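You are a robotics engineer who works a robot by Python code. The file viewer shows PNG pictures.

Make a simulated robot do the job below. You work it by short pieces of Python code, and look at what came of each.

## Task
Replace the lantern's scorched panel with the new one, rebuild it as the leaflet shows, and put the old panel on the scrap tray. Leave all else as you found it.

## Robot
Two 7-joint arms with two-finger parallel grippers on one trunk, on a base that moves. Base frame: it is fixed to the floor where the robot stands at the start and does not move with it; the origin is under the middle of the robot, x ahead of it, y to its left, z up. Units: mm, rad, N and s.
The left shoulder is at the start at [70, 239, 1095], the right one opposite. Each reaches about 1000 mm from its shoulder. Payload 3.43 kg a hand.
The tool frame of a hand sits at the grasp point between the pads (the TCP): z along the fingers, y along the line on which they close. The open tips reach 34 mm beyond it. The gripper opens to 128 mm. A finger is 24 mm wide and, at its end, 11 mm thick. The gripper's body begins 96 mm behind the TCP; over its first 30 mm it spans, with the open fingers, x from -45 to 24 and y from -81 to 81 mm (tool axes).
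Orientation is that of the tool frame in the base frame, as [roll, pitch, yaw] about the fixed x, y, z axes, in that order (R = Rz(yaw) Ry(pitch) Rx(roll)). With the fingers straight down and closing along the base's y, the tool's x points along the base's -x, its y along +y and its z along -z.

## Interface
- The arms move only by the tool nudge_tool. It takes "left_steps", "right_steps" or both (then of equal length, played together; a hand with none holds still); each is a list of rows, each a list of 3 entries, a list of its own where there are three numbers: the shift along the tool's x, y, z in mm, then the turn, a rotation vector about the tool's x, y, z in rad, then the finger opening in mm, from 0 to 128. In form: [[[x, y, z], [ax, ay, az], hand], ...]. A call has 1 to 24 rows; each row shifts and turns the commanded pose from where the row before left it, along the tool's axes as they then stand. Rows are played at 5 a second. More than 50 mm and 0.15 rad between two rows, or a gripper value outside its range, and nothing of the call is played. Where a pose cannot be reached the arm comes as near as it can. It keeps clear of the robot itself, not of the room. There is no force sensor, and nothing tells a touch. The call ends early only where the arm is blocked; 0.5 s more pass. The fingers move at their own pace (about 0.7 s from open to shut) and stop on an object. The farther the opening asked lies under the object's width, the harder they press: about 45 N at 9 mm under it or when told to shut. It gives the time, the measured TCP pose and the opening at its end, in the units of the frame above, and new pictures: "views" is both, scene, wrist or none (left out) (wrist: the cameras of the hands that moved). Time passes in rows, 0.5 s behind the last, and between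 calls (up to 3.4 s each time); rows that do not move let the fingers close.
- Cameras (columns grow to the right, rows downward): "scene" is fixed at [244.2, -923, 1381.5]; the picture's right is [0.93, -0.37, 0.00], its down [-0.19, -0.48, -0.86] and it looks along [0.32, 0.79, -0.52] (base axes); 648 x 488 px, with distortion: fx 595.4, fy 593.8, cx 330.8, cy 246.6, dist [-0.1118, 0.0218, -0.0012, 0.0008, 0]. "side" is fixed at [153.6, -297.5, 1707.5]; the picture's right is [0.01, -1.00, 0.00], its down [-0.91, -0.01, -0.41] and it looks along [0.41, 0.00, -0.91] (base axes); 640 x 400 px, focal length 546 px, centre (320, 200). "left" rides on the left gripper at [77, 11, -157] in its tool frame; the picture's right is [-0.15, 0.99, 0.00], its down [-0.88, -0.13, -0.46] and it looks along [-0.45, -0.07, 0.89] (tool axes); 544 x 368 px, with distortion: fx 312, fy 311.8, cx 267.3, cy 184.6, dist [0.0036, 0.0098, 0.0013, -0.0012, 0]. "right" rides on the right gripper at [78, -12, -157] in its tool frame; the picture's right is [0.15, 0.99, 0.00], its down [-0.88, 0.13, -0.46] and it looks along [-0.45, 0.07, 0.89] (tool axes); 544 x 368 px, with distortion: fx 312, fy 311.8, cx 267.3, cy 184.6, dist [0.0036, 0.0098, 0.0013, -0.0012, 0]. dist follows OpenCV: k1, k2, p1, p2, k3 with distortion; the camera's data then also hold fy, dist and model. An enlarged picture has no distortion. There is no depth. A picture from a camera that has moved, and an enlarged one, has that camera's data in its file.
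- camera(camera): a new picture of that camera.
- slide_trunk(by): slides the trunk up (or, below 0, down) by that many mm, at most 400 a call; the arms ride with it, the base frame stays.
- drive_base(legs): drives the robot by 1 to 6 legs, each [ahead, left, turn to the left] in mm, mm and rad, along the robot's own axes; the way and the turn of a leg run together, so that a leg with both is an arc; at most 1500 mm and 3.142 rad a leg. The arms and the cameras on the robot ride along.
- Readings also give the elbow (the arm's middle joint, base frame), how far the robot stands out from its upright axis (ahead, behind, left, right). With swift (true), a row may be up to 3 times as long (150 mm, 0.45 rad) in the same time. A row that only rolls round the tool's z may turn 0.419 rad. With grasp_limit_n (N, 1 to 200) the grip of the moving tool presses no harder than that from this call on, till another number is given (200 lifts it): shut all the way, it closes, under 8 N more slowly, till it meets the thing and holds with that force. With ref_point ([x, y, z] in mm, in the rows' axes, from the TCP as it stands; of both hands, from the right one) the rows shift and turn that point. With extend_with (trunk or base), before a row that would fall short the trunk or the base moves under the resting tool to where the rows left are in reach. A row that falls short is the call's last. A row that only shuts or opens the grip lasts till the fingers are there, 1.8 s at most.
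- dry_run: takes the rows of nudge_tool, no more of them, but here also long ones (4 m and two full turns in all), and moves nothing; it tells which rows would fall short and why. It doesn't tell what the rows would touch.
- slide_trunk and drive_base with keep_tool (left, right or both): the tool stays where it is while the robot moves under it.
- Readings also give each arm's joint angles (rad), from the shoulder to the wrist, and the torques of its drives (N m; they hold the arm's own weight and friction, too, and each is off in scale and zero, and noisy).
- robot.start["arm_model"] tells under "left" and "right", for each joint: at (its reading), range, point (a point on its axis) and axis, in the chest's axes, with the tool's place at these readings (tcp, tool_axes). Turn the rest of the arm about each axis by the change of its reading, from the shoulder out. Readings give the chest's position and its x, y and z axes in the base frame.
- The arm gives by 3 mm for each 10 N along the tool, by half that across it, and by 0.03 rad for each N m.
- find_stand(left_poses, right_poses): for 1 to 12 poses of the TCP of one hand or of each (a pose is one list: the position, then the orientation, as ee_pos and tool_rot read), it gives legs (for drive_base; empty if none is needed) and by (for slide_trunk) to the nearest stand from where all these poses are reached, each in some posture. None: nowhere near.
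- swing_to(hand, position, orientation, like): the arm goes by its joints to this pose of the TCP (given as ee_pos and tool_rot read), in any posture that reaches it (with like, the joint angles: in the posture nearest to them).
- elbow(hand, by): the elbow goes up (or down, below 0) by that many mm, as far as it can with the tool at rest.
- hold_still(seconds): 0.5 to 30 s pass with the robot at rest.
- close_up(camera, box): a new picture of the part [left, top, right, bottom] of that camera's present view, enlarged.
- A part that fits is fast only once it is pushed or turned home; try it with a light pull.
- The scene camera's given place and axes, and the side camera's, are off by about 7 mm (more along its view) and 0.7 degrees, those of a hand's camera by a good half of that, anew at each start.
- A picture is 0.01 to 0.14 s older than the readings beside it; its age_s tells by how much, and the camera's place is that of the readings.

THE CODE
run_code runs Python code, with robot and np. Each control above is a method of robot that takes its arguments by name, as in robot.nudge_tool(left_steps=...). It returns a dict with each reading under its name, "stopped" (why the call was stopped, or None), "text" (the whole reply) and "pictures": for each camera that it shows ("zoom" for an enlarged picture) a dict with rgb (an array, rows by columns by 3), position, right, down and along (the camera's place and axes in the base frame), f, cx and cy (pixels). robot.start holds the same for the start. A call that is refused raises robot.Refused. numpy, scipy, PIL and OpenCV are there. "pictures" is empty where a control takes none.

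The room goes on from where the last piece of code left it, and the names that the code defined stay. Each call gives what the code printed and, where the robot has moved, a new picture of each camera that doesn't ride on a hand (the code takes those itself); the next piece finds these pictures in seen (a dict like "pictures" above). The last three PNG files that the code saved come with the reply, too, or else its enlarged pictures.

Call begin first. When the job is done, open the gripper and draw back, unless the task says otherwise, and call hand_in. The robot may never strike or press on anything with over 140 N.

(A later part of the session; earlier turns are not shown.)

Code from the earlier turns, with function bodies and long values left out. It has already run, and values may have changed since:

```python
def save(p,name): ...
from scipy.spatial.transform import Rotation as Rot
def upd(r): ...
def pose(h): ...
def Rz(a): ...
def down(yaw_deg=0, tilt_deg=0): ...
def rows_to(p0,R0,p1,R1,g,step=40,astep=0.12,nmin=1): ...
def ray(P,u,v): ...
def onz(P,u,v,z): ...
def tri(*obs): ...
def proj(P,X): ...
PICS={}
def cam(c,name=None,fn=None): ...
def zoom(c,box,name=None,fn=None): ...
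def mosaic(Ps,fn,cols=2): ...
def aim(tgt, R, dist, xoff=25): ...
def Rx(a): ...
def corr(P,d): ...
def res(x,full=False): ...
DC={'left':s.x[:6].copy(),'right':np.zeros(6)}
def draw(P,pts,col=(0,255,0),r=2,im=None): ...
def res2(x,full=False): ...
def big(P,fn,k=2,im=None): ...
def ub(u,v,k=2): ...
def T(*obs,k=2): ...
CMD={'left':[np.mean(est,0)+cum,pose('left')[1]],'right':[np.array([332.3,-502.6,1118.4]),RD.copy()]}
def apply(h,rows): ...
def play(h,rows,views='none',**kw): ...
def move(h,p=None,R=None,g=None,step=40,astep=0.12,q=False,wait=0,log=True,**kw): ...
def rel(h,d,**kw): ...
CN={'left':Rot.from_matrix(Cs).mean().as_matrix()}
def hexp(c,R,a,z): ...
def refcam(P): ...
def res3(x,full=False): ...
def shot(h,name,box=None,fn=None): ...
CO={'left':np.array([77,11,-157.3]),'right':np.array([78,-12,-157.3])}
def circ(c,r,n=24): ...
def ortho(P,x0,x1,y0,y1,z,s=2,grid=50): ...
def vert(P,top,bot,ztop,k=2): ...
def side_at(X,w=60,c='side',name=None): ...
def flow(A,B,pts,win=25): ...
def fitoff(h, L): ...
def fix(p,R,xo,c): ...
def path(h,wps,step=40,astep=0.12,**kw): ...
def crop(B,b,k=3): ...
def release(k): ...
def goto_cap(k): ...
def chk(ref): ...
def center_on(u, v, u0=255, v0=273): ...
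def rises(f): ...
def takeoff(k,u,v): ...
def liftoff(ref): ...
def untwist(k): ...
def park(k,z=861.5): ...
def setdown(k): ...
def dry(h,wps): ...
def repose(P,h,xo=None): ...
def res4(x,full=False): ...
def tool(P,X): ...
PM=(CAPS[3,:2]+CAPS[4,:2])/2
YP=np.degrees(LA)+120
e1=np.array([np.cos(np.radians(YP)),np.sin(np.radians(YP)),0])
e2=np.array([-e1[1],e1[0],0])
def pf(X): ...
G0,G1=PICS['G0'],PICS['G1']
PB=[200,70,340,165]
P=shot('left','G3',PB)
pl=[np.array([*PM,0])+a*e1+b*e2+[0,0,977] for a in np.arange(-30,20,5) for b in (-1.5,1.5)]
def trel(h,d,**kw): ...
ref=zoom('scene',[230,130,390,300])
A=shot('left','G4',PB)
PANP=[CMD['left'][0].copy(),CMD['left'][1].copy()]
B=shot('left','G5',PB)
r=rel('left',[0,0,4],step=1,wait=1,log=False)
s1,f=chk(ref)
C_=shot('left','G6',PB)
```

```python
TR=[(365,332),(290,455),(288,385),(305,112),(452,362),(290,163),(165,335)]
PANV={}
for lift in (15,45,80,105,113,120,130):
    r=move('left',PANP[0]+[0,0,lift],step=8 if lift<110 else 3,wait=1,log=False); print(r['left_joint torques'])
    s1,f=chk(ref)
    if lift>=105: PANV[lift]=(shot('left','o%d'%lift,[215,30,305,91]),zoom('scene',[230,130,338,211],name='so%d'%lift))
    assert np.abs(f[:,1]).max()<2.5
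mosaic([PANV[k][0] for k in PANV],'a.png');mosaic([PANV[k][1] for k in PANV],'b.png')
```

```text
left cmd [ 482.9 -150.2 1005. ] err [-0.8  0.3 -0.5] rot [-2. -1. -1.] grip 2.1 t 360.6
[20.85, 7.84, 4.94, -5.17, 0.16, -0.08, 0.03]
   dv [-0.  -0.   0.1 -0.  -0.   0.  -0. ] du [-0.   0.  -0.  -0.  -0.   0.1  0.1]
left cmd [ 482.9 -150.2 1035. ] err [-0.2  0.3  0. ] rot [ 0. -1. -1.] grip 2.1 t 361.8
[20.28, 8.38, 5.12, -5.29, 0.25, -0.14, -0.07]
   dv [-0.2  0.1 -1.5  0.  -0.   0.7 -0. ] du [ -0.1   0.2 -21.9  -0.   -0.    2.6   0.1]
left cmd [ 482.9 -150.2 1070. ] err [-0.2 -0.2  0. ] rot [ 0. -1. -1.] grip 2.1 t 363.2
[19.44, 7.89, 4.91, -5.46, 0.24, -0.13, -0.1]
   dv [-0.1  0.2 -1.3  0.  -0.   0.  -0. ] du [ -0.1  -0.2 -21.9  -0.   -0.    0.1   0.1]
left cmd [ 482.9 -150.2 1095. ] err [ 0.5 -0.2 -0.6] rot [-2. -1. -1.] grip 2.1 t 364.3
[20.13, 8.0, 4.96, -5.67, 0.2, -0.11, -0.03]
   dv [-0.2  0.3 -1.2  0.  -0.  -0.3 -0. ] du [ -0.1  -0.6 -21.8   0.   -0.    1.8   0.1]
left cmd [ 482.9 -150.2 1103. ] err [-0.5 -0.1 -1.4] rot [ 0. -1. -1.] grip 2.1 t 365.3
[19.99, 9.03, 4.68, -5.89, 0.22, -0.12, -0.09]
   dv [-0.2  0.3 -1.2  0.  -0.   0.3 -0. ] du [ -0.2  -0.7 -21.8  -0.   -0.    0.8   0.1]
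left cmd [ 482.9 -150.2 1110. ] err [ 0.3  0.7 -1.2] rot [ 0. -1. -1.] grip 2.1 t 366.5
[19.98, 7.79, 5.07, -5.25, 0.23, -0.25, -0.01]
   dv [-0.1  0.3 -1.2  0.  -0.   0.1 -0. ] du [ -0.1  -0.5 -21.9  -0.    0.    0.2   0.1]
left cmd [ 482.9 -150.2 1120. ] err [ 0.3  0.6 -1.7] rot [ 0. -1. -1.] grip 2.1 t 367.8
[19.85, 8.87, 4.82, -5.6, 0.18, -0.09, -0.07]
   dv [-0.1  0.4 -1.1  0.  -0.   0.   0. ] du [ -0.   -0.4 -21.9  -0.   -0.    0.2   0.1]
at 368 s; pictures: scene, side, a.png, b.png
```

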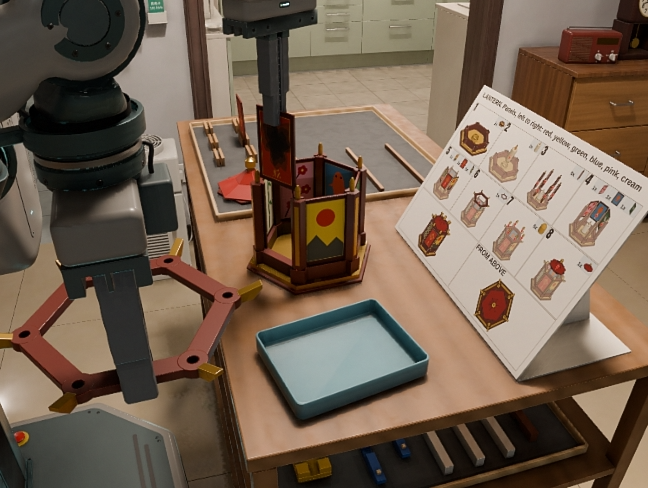

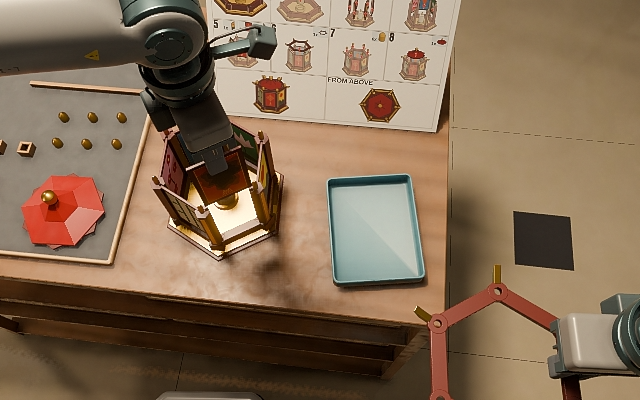

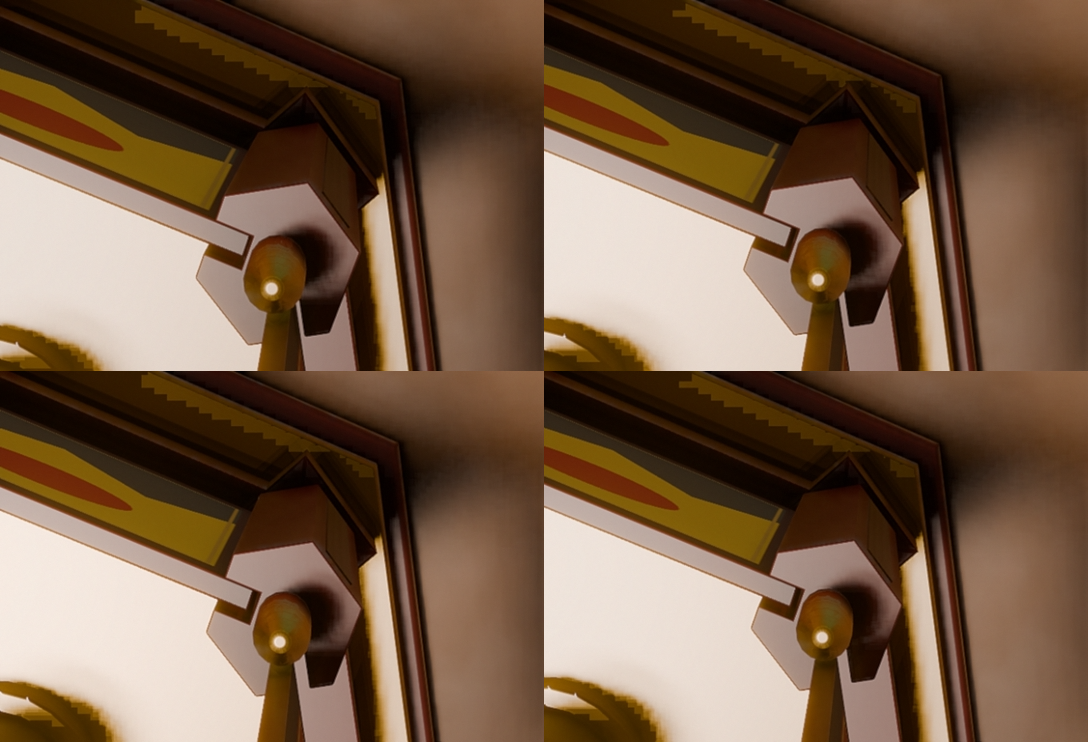

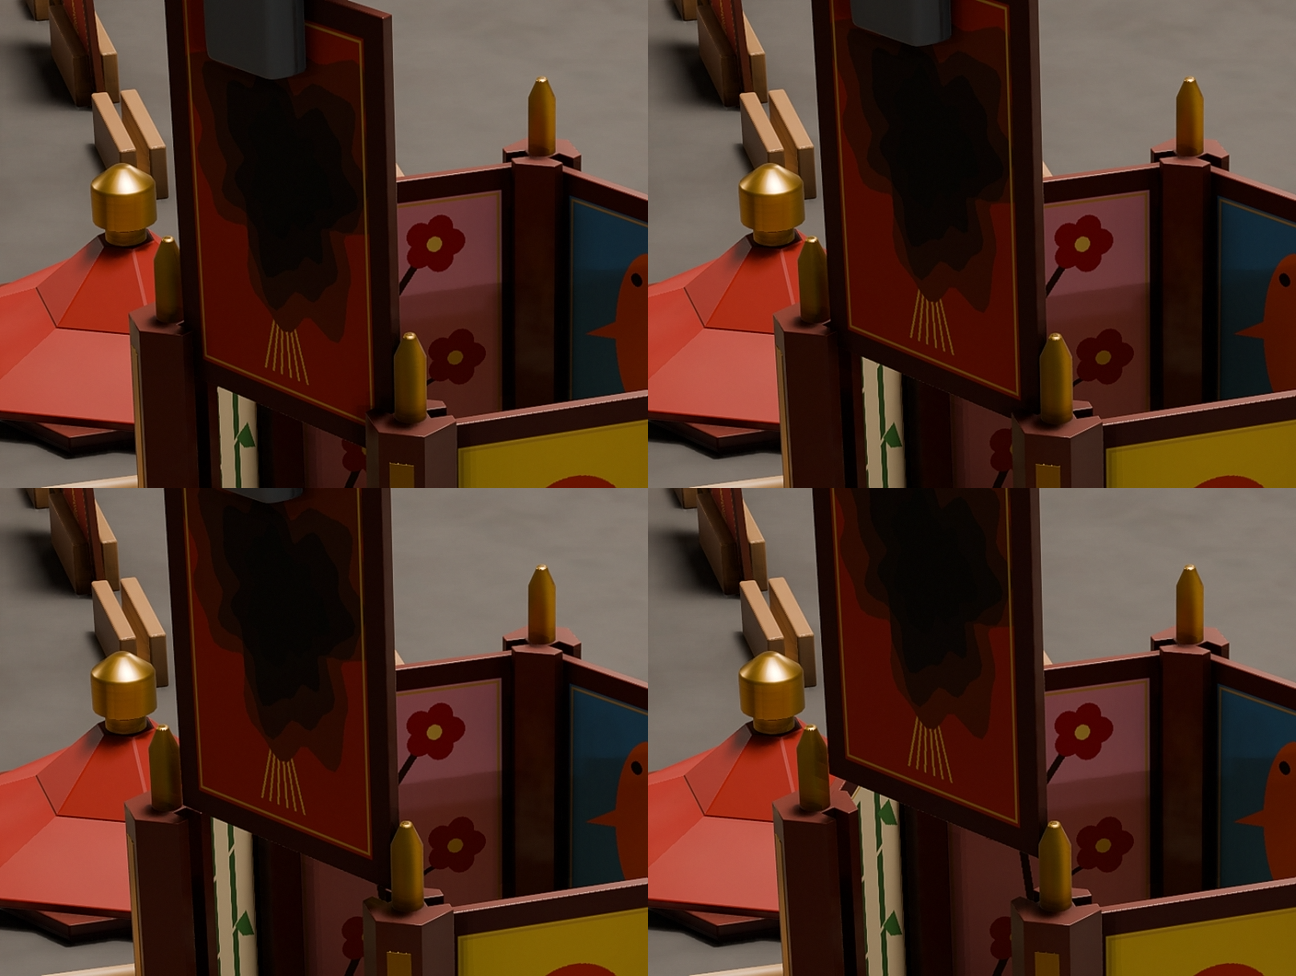

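```python
move('left',PANP[0]+[0,0,170],step=10)
SL=np.array([572.2,329.3]); YS=85.2
path('left',[([500,20,1170],down(YP)),([*SL,1150],down(YS))],step=35,astep=0.1)
move('left',[*SL,1030],step=25)
move('left',[*SL,992],step=8,wait=2)
P=shot('left','SL0',[205,45,325,126])
f1=np.array([np.cos(np.radians(YS)),np.sin(np.radians(YS)),0]); f2=np.array([-f1[1],f1[0],0])
pl=[np.array([*SL,849])+a*f1+b*f2 for a in np.arange(-30,31,10) for b in (-8.7,-2.65,2.65,8.7)]
big(P,'a.png',im=draw(P,pl,r=1))
zoom('scene',[190,75,298,156],fn='b.png')
```

```text
left cmd [ 482.9 -150.2 1160. ] err [-0.1  1.2 -1.3] rot [ 0. -1. -1.] grip 2.1 t 369.0
left cmd [ 572.2  329.3 1150. ] err [-0.5 -0.1 -1.1] rot [2. 1. 2.] grip 2.1 t 372.5 [20.0, -9.93, 7.43, -2.92, 0.13, -0.07, -0.01]
left cmd [ 572.2  329.3 1030. ] err [-0.2  0.5 -2. ] rot [2. 1. 3.] grip 2.1 t 374.1
left cmd [572.2 329.3 992. ] err [-1.1  0.2 -2.2] rot [2. 1. 3.] grip 2.1 t 375.8
at 376 s; pictures: scene, side, a.png, b.png
```

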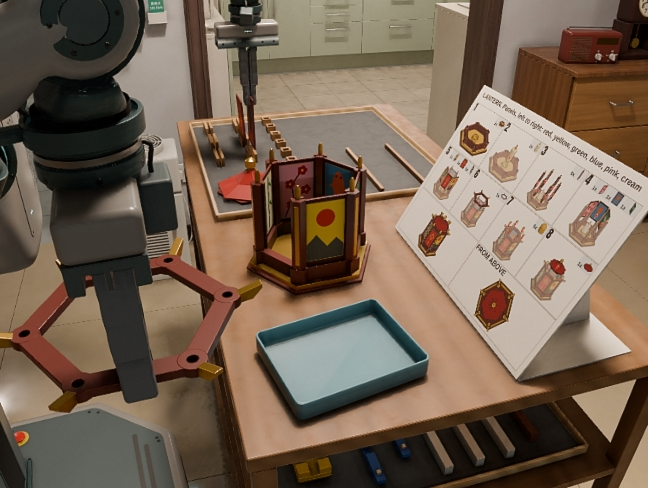

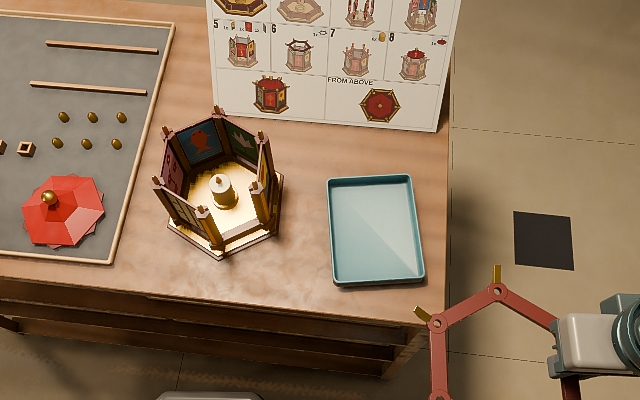

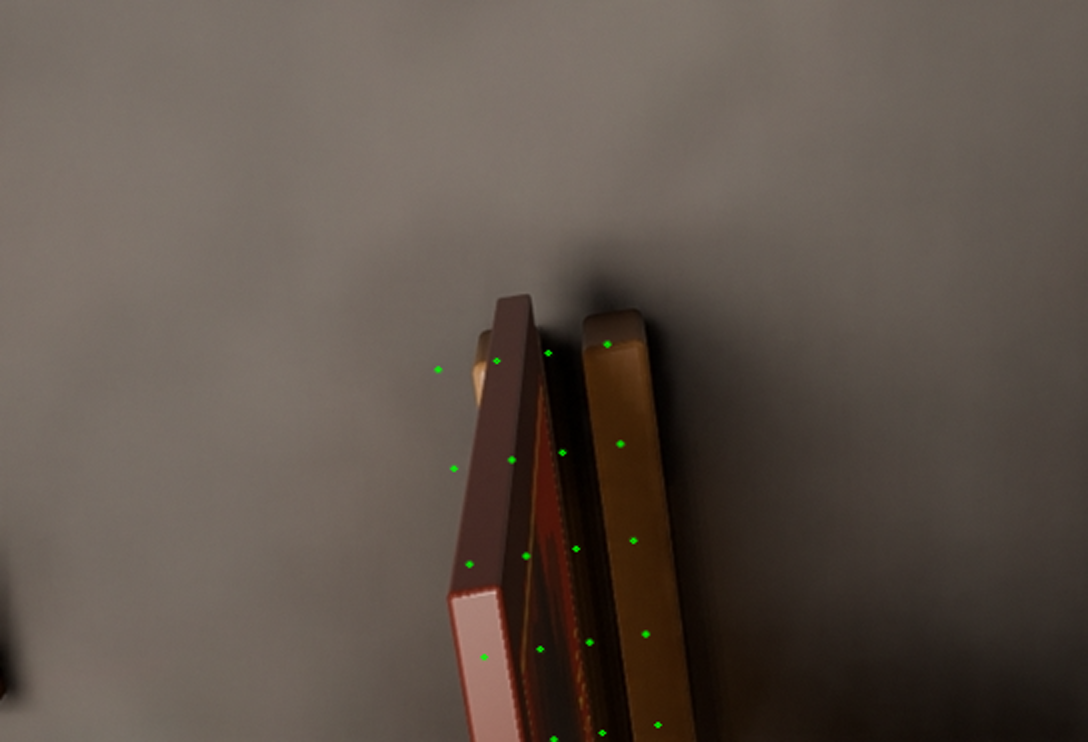

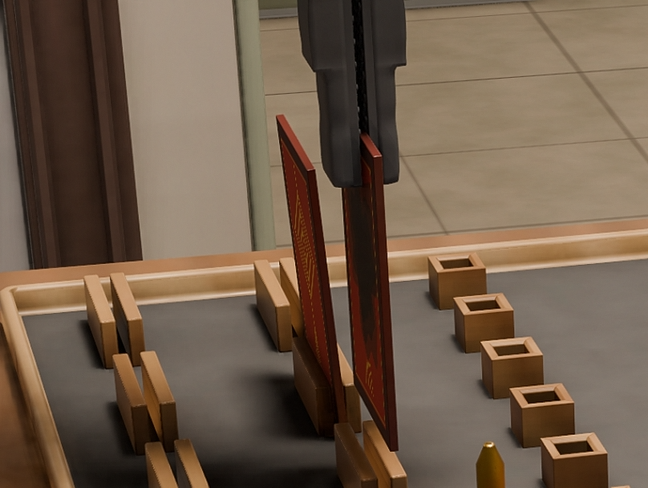

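```python
def toolray(P,u,v,zt):
    # point in the tool frame at tool z = zt (camera fixed to the tool)
    h=P['h'];Cc=CN[h];Q=corr(dict(P,position=CO[h],right=Cc[:,0],down=Cc[:,1],along=Cc[:,2]),DC[h])
    return onz(Q,u,v,zt)
P=PICS['SL0']
zs=tool(P,[*SL,849])[2]
pb=toolray(P,*ub(514,295),129.4); pt=toolray(P,*ub(474,592),12.4)
sa=toolray(P,*ub(474,364),zs);sb=toolray(P,*ub(644,343),zs);sc_=toolray(P,*ub(694,735),zs)
print(pb,pt,sa,sb,sc_)
dy=(sa[1]+sb[1])/2-pb[1]; print(dy)
trel('left',[0,dy,0]); move('left',CMD['left'][0]-[0,0,8],step=3,wait=2)
P=shot('left','SL1',[205,45,325,126]); big(P,'a.png')
zoom('scene',[190,95,298,176],fn='b.png')
```

```text
[ 37.904   0.013 129.4  ] [37.892  0.079 12.4  ] [ 30.11   -5.593 141.865] [ 29.639  11.822 141.865] [-11.587  11.743 141.865]
3.101762857138217
left cmd [569.1 329.6 992. ] err [-0.  -0.6 -1.5] rot [ 2. -1.  3.] grip 2.1 t 376.4
left cmd [569.1 329.6 984. ] err [-0.7  0.2 -1.9] rot [0. 2. 3.] grip 2.1 t 377.5
at 378 s; pictures: scene, side, a.png, b.png
```

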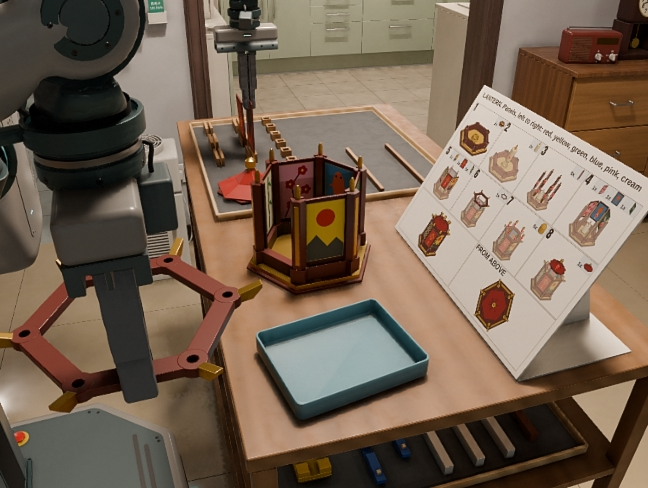

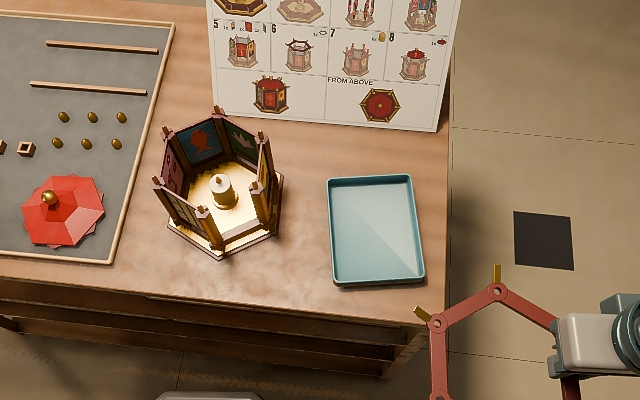

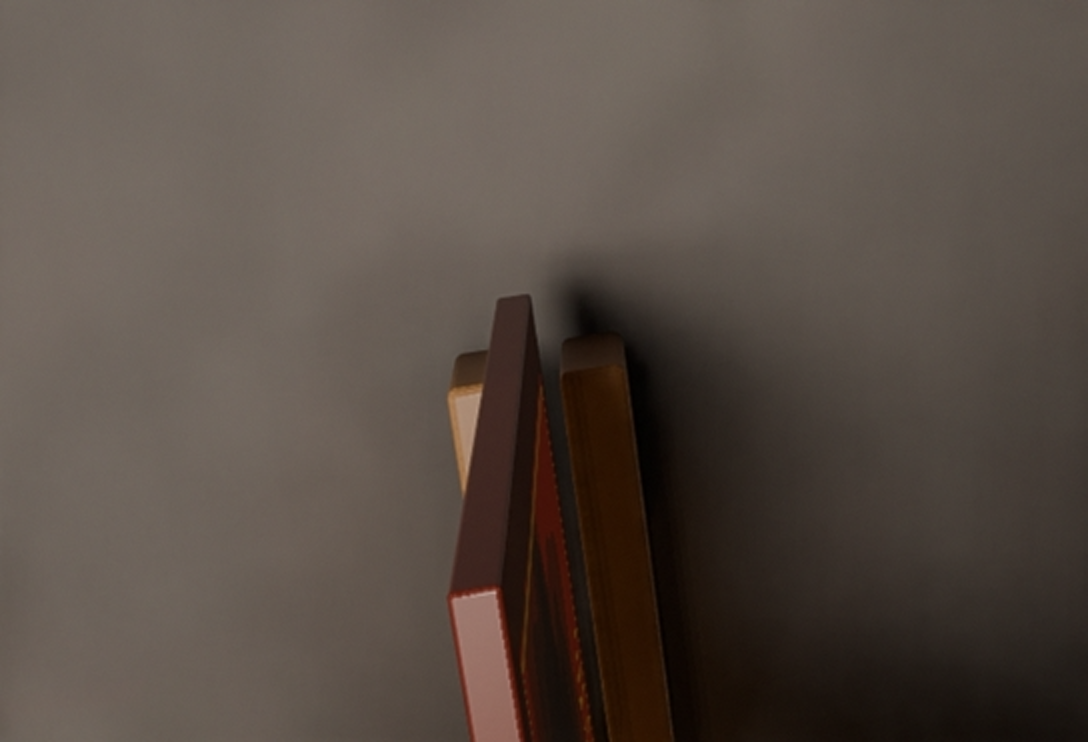

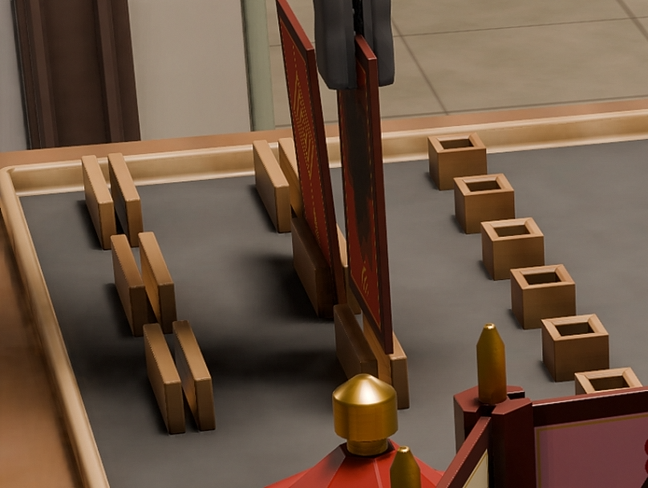

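```python
P=PICS['SL1']; zs=tool(P,[*SL,849])[2]
sa=toolray(P,*ub(448,390),zs);sb=toolray(P,*ub(627,366),zs); dy=(sa[1]+sb[1])/2-pb[1]; print(sa,sb,dy)
trel('left',[0,dy,0],wait=1)
ims=[]
for z in (979,975,962):
    r=move('left',[*CMD['left'][0][:2],z],step=2.5,wait=1,log=False); print(r['left_joint torques'])
    ims.append(shot('left','t',[205,45,325,126]))
    if pose('left')[0][2]-z>1.5: print('caught'); break
mosaic(ims+[zoom('scene',[190,95,298,176])],'a.png')
```

```text
[ 29.329  -8.064 133.7  ] [ 29.032   9.877 133.7  ] 0.893835815176395
left cmd [568.2 329.6 984. ] err [-0.9 -1.7 -2. ] rot [2. 1. 3.] grip 2.1 t 378.0
left cmd [568.2 329.6 979. ] err [-0.9 -0.8 -1.1] rot [0. 2. 3.] grip 2.1 t 378.9
[19.96, -7.88, 8.44, -1.62, 0.14, -0.26, 0.02]
left cmd [568.2 329.6 975. ] err [-0.2 -0.2 -1.2] rot [2. 1. 3.] grip 2.1 t 379.6
[19.8, -7.91, 8.6, -1.54, 0.19, -0.24, -0.01]
left cmd [568.2 329.6 962. ] err [-1.1 -0.5 -1.1] rot [ 2. -1.  3.] grip 2.1 t 381.2
[20.62, -7.91, 8.38, -1.24, 0.29, -0.13, 0.02]
at 381 s; pictures: scene, side, a.png
```

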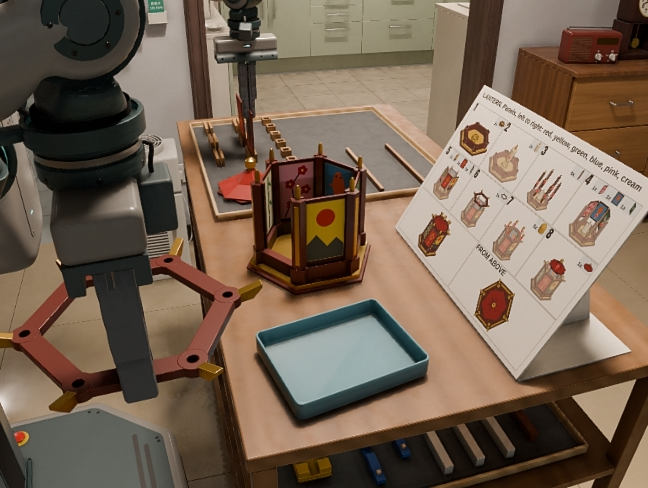

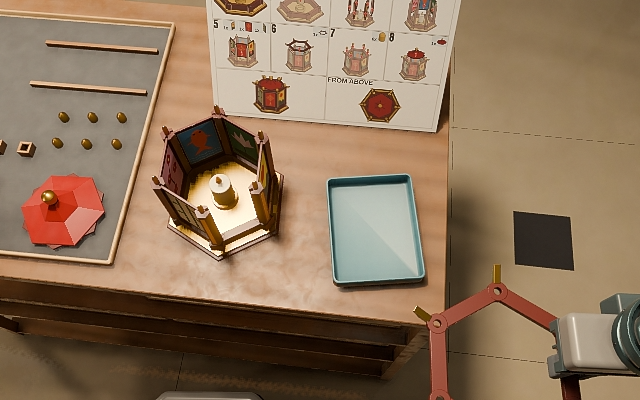

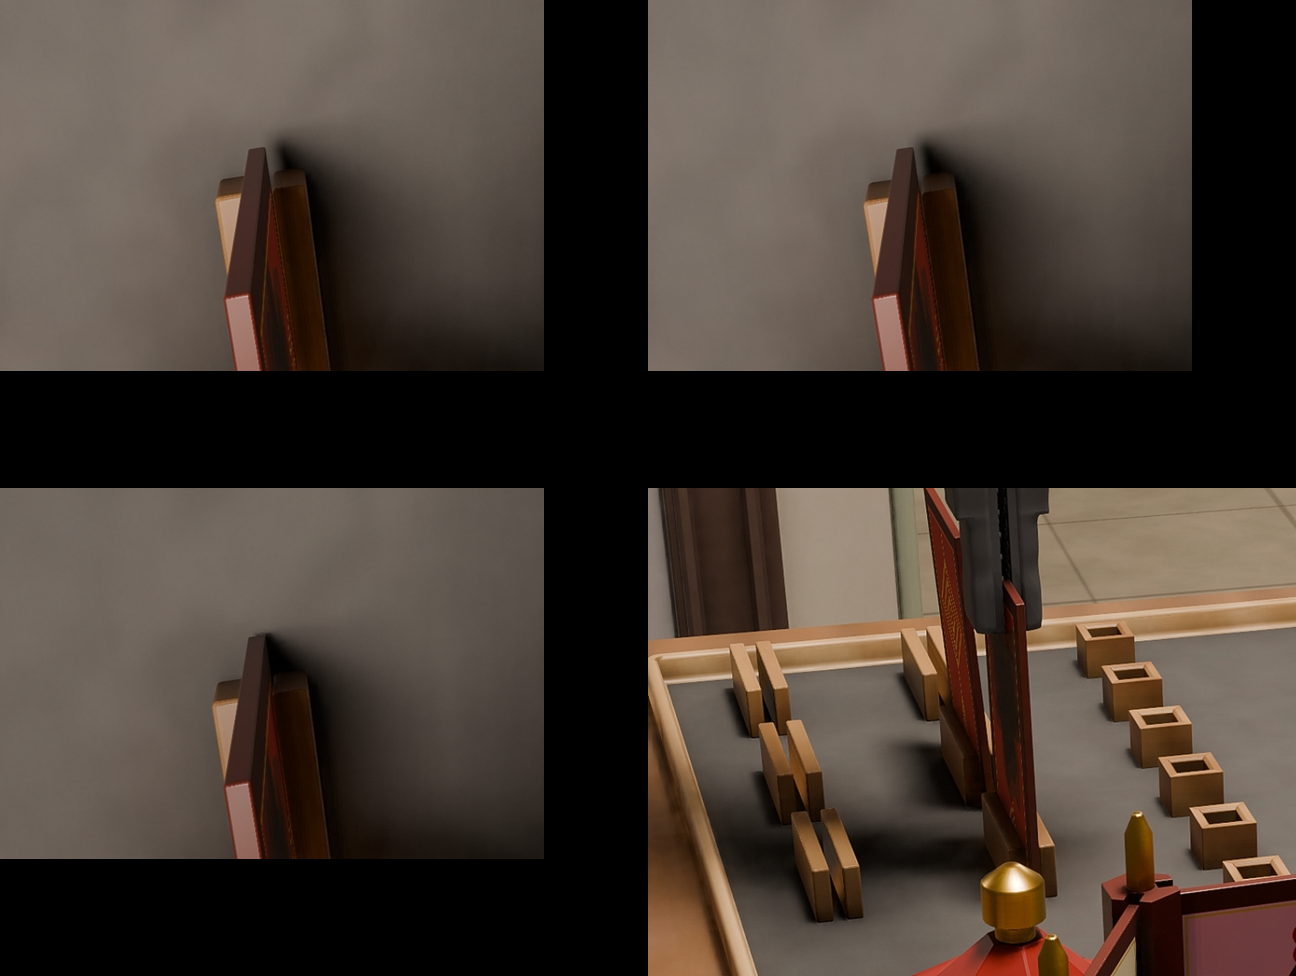

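```python
r=move('left',[*CMD['left'][0][:2],955.5],step=2,wait=1,log=False); print(r['left_joint torques'])
OLDP=[CMD['left'][0].copy(),CMD['left'][1].copy()]
move('left',g=26,wait=3)
rel('left',[0,0,60],step=15)
NP=np.array([577.0,429.3])
move('left',[*NP,1015],down(YS-0.3),step=30,wait=1)
P=shot('left','NP0',[190,45,350,153]); A=P['rgb']
move('left',[*NP,956],step=10,wait=2)
P=shot('left','NP1',[205,45,325,126]); big(P,'a.png')
mosaic([A,zoom('scene',[190,85,298,166])],'b.png')
```

```text
left cmd [568.2 329.6 955.5] err [-0.8  0.5 -0.9] rot [ 2. -1.  3.] grip 2.1 t 382.2
[19.22, -8.25, 7.34, -1.07, 0.17, -0.24, -0.02]
left cmd [568.2 329.6 955.5] err [-0.1  1.2 -2.1] rot [-3.  7.  1.] grip 26.0 t 383.4
left cmd [ 568.2  329.6 1015.5] err [-1.4 -0.3 -1.9] rot [-4.  5.  1.] grip 26.0 t 384.7
left cmd [ 577.   429.3 1015. ] err [-0.1  0.8 -2.2] rot [ 0.  5. -0.] grip 26.0 t 386.1
left cmd [577.  429.3 956. ] err [-0.1  1.4 -1.4] rot [ 3.  3. -1.] grip 26.0 t 387.7
at 388 s; pictures: scene, side, a.png, b.png
```

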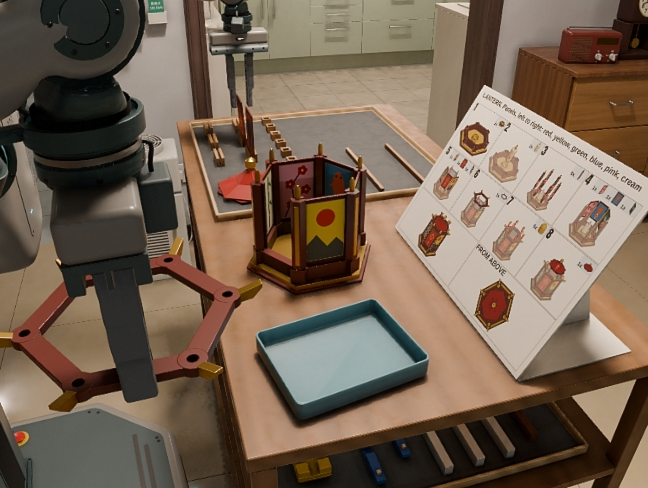

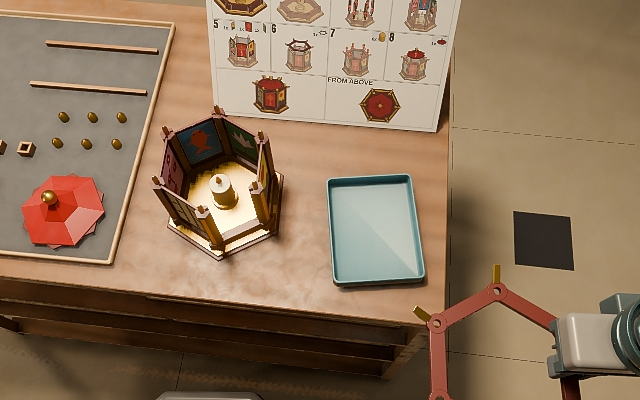

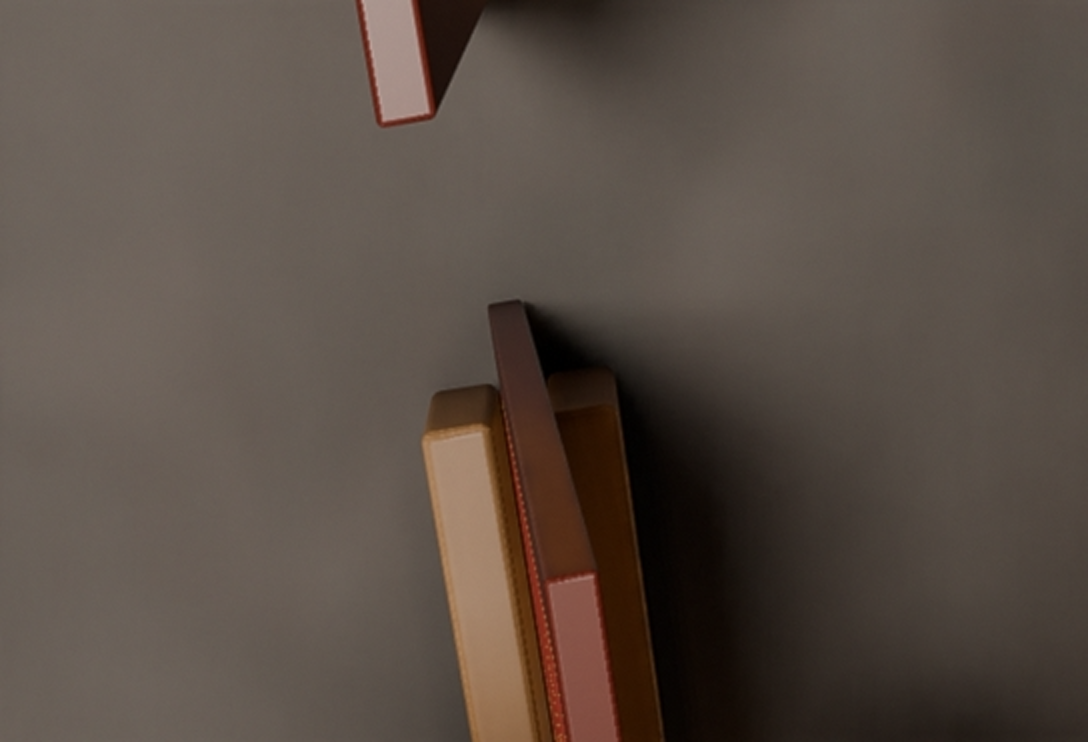

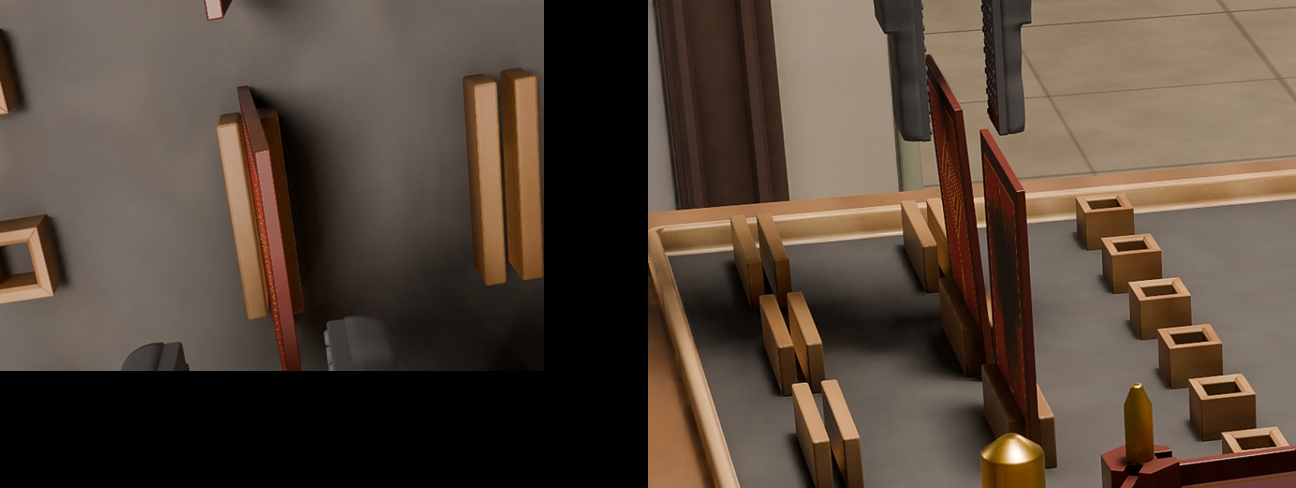

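```python
move('left',g=8,wait=2,q=True)
move('left',g=0,wait=3,grasp_limit_n=40)
A=shot('left','t',[205,45,325,126])
rel('left',[0,0,30],step=5); rel('left',[0,0,140],step=25)
path('left',[([520,100,1175],down(100))],step=35,astep=0.1)
P=shot('left','NP2',[205,45,325,126]); big(P,'a.png')
mosaic([A,P,PICS['SL0']],'b.png')
```

```text
left cmd [577.  429.3 956. ] err [-0.4  0.4 -1. ] rot [-2. -1. -0.] grip 2.2 t 390.3
left cmd [577.  429.3 986. ] err [-0.8  0.3 -1.5] rot [-3. -1. -0.] grip 2.2 t 392.0
left cmd [ 577.   429.3 1126. ] err [ 0.2  1.  -2.2] rot [-2. -1. -0.] grip 2.2 t 393.7
left cmd [ 520.  100. 1175.] err [ 0.1  0.5 -2.3] rot [-6.  1.  3.] grip 2.2 t 396.5 [20.71, -3.15, 7.11, -4.14, 0.3, -0.25, -0.01]
at 396 s; pictures: scene, side, a.png, b.png
```

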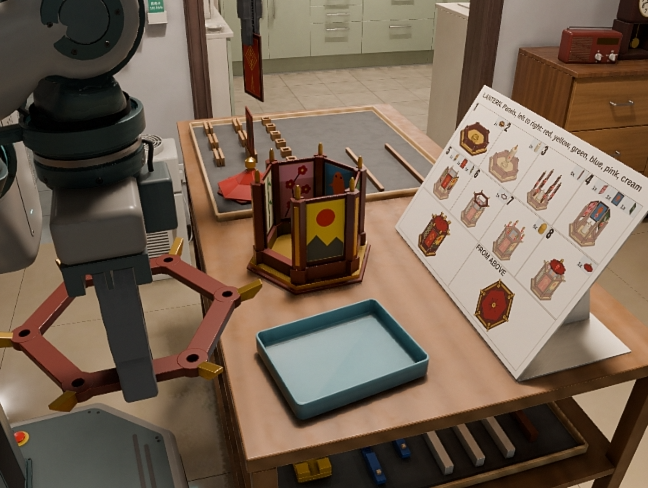

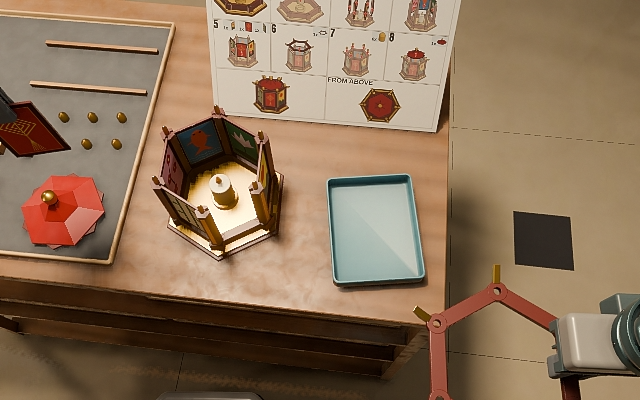

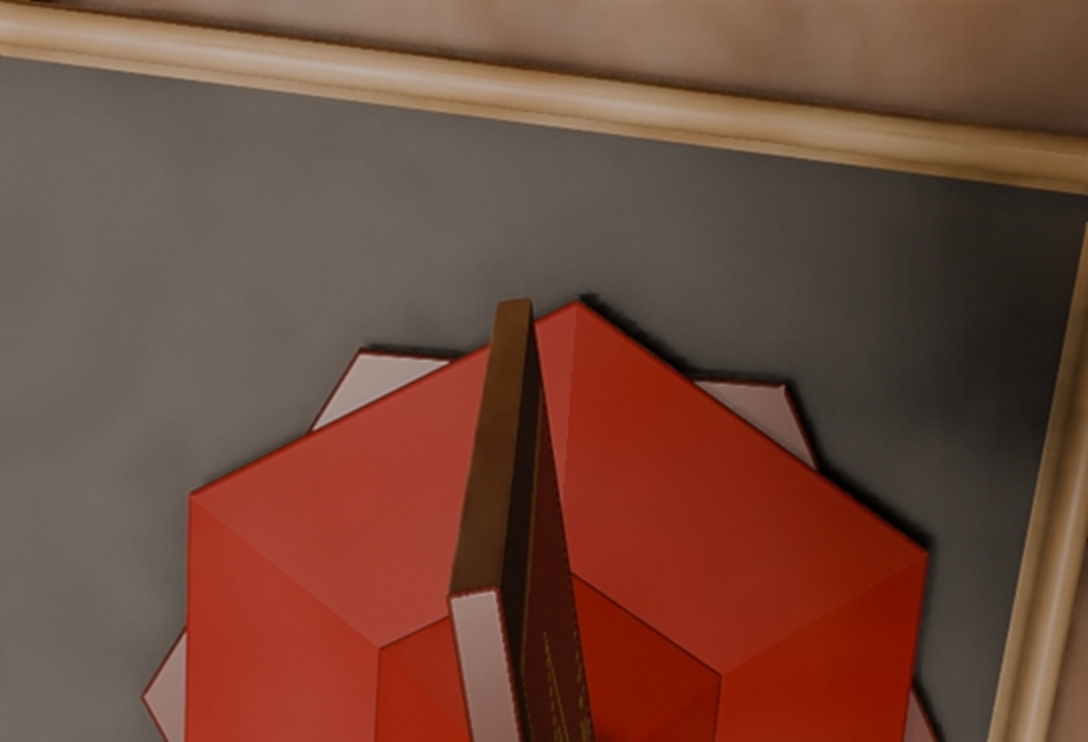

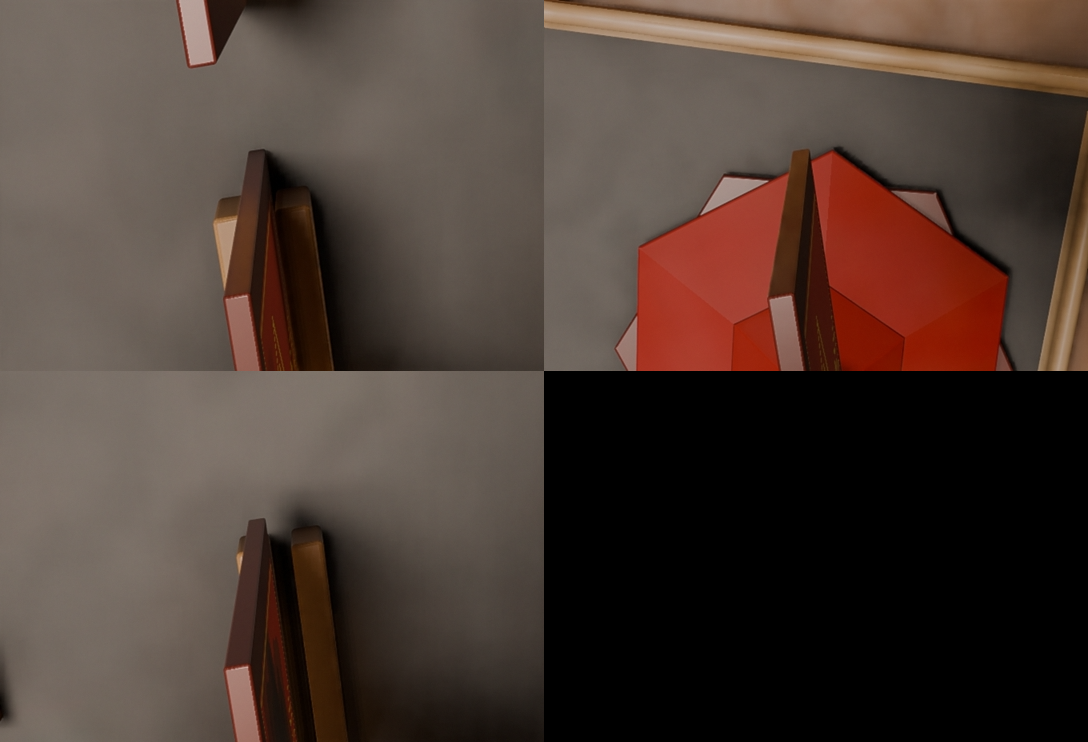

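```python
p=np.array([*PM,1150])+40*e2
path('left',[([p[0],p[1]+60,1170],down(YP)),(p,down(YP))],step=30)
move('left',p-[0,0,25],step=10,wait=2)
P=shot('left','GV',[160,45,330,160]); 
pl=[np.array([*PM,978.4])+a*e1+b*e2 for a in (-38,-32.7,32.7,38) for b in (-2.3,2.3)]+[np.array([*PM,999.6])+a*e1 for a in (-42.5,42.5)]
big(P,'a.png',3,im=draw(P,pl,r=1))
```

```text
left cmd [ 446.7 -169.  1150. ] err [-1.5  0.6 -0.1] rot [-0.  5. -0.] grip 2.2 t 399.2 [18.0, 9.17, 5.1, -5.22, 0.11, -0.25, -0.01]
left cmd [ 446.7 -169.  1125. ] err [-0.2 -1.2 -1.9] rot [ 1.  5. -0.] grip 2.2 t 400.4
at 400 s; pictures: scene, side, a.png
```

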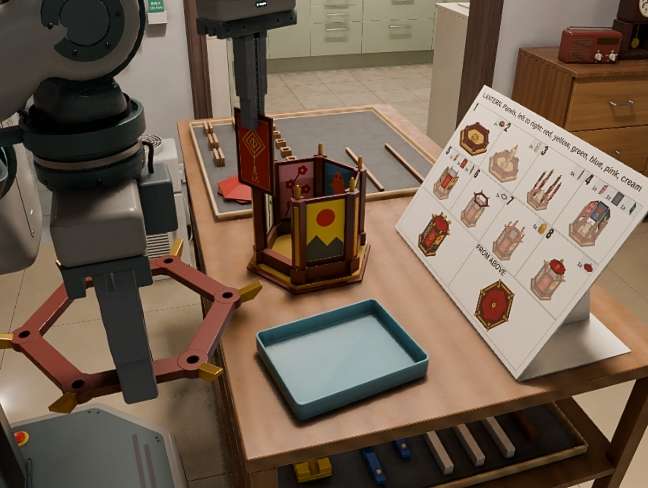

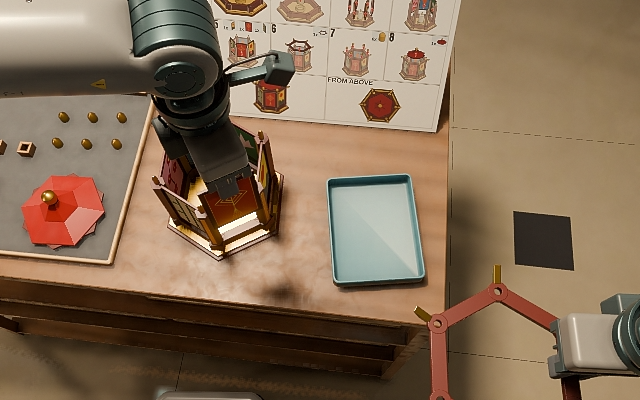

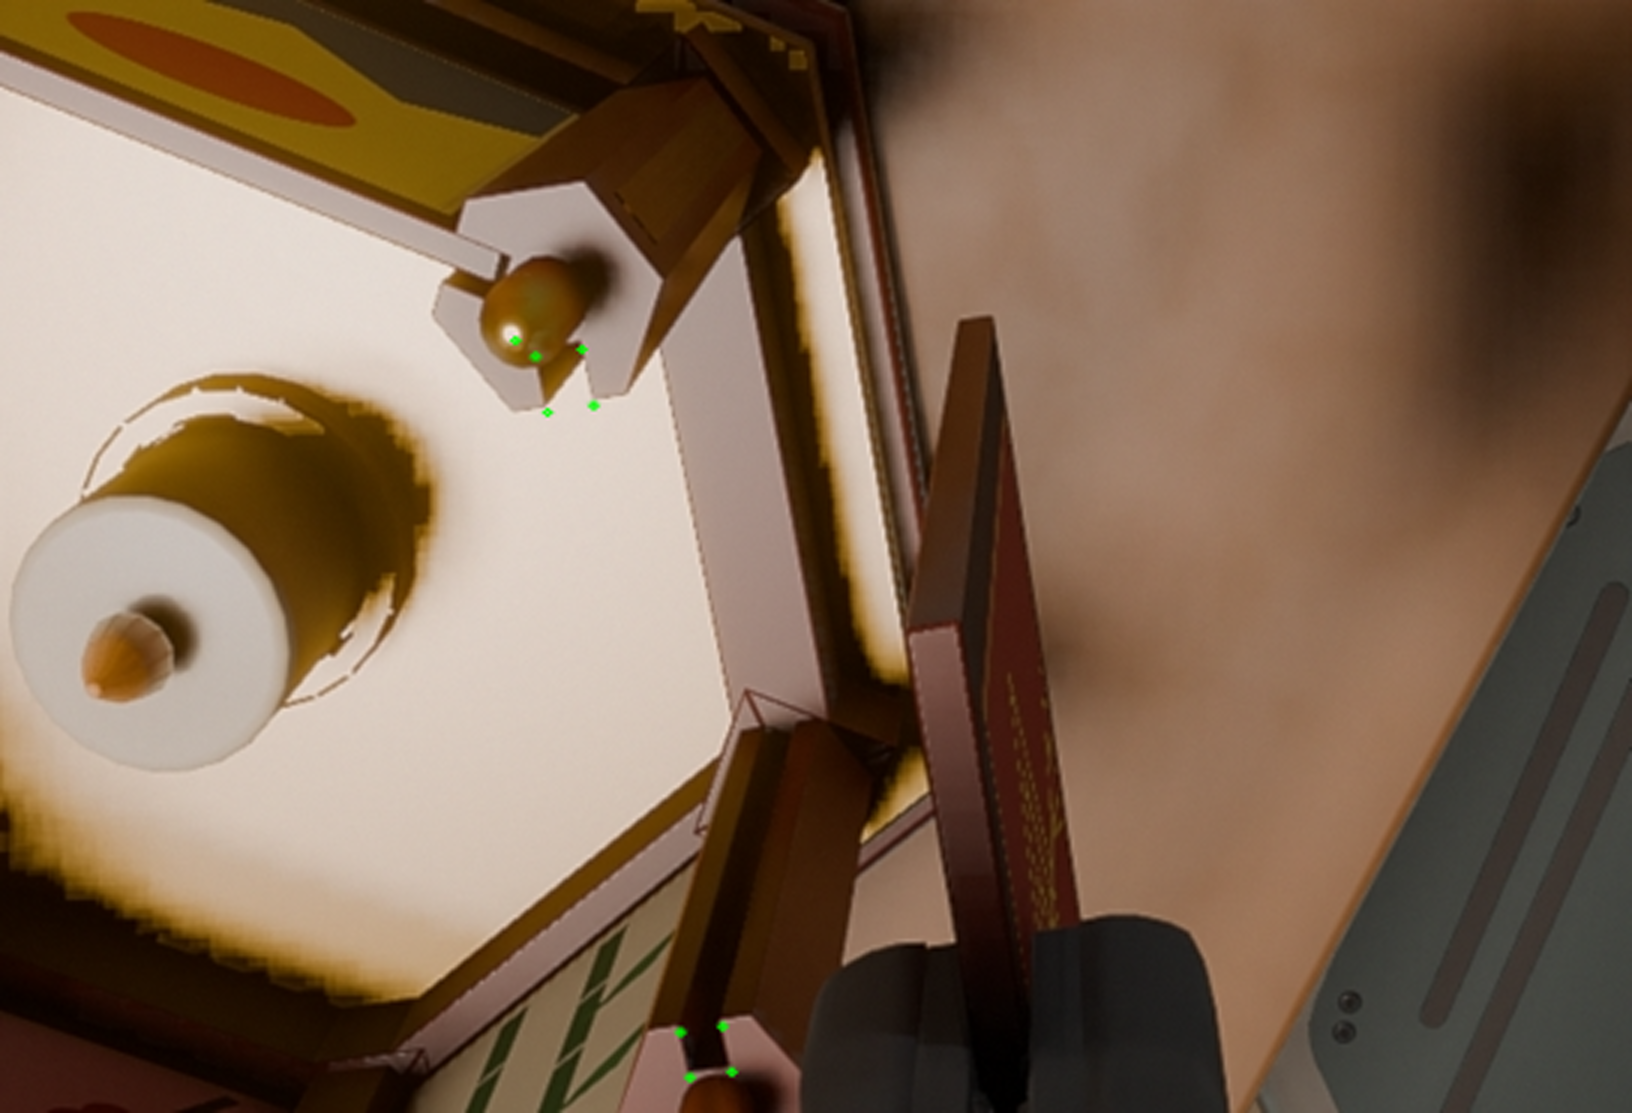

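```python
P=PICS['GV']; zs=tool(P,[*PM,978.4])[2]
g={n:toolray(P,*ub(*uv,3),zs) for n,uv in dict(m4i=(545,405),m4o=(592,399),e4o=(580,343),m3i=(680,1027),m3o=(723,1020),e3i=(689,1073),e3o=(732,1068),c1=(584,181),c2=(663,278),c3=(433,316)).items()}
g['pin4']=toolray(P,*ub(511,333,3),zs-21.2)
for n in g: print(n,g[n])
print('panel',toolray(P,*ub(976,318,3),129.4),toolray(P,*ub(935,626,3),12.4),toolray(P,*ub(980,900,3),12.4))
a=(g['m4i']+g['m4o'])/2;b=(g['m3i']+g['m3o'])/2; print('slope',(a[1]-b[1])/(a[0]-b[0]),'rot err',Rot.from_matrix(P['R']@CMD['left'][1].T).as_rotvec()*1000)
move('left',CMD['left'][0]+[0,0,15],step=10)
move('left',[*PANP[0][:2],1140],step=10)
move('left',[*PANP[0][:2],1116],step=5,wait=2)
IB=[215,40,305,101]
P=shot('left','I0',IB); big(P,'a.png'); print(Rot.from_matrix(P['R']@CMD['left'][1].T).as_rotvec()*1000)
zoom('scene',[230,130,338,211],fn='b.png')
```

```text
m4i [ 33.252 -43.646 145.396]
m4o [ 33.141 -38.981 145.396]
e4o [ 38.444 -39.019 145.396]
m3i [-32.233 -43.471 145.396]
m3o [-32.111 -38.738 145.396]
e3i [-37.592 -43.562 145.396]
e3o [-37.69  -38.838 145.396]
c1 [ 52.773 -35.502 145.396]
c2 [ 43.142 -29.865 145.396]
c3 [ 42.946 -52.515 145.396]
pin4 [ 42.966 -41.365 124.196]
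panel [ 37.44   -0.057 129.4  ] [37.957  0.171 12.4  ] [21.621  0.207 12.4  ]
slope -0.0031964685091759007 rot err [0.276 7.421 0.626]
left cmd [ 446.7 -169.  1140. ] err [ 1.4  0.2 -1.2] rot [ 1.  5. -0.] grip 2.2 t 401.2
left cmd [ 482.9 -150.2 1140. ] err [ 0.2 -0.5 -1.6] rot [ 1.  5. -0.] grip 2.2 t 402.8
left cmd [ 482.9 -150.2 1116. ] err [-0.2  0.1 -0.7] rot [ 1.  5. -0.] grip 2.2 t 404.3
[ 1.787  4.96  -1.092]
at 404 s; pictures: scene, side, a.png, b.png
```

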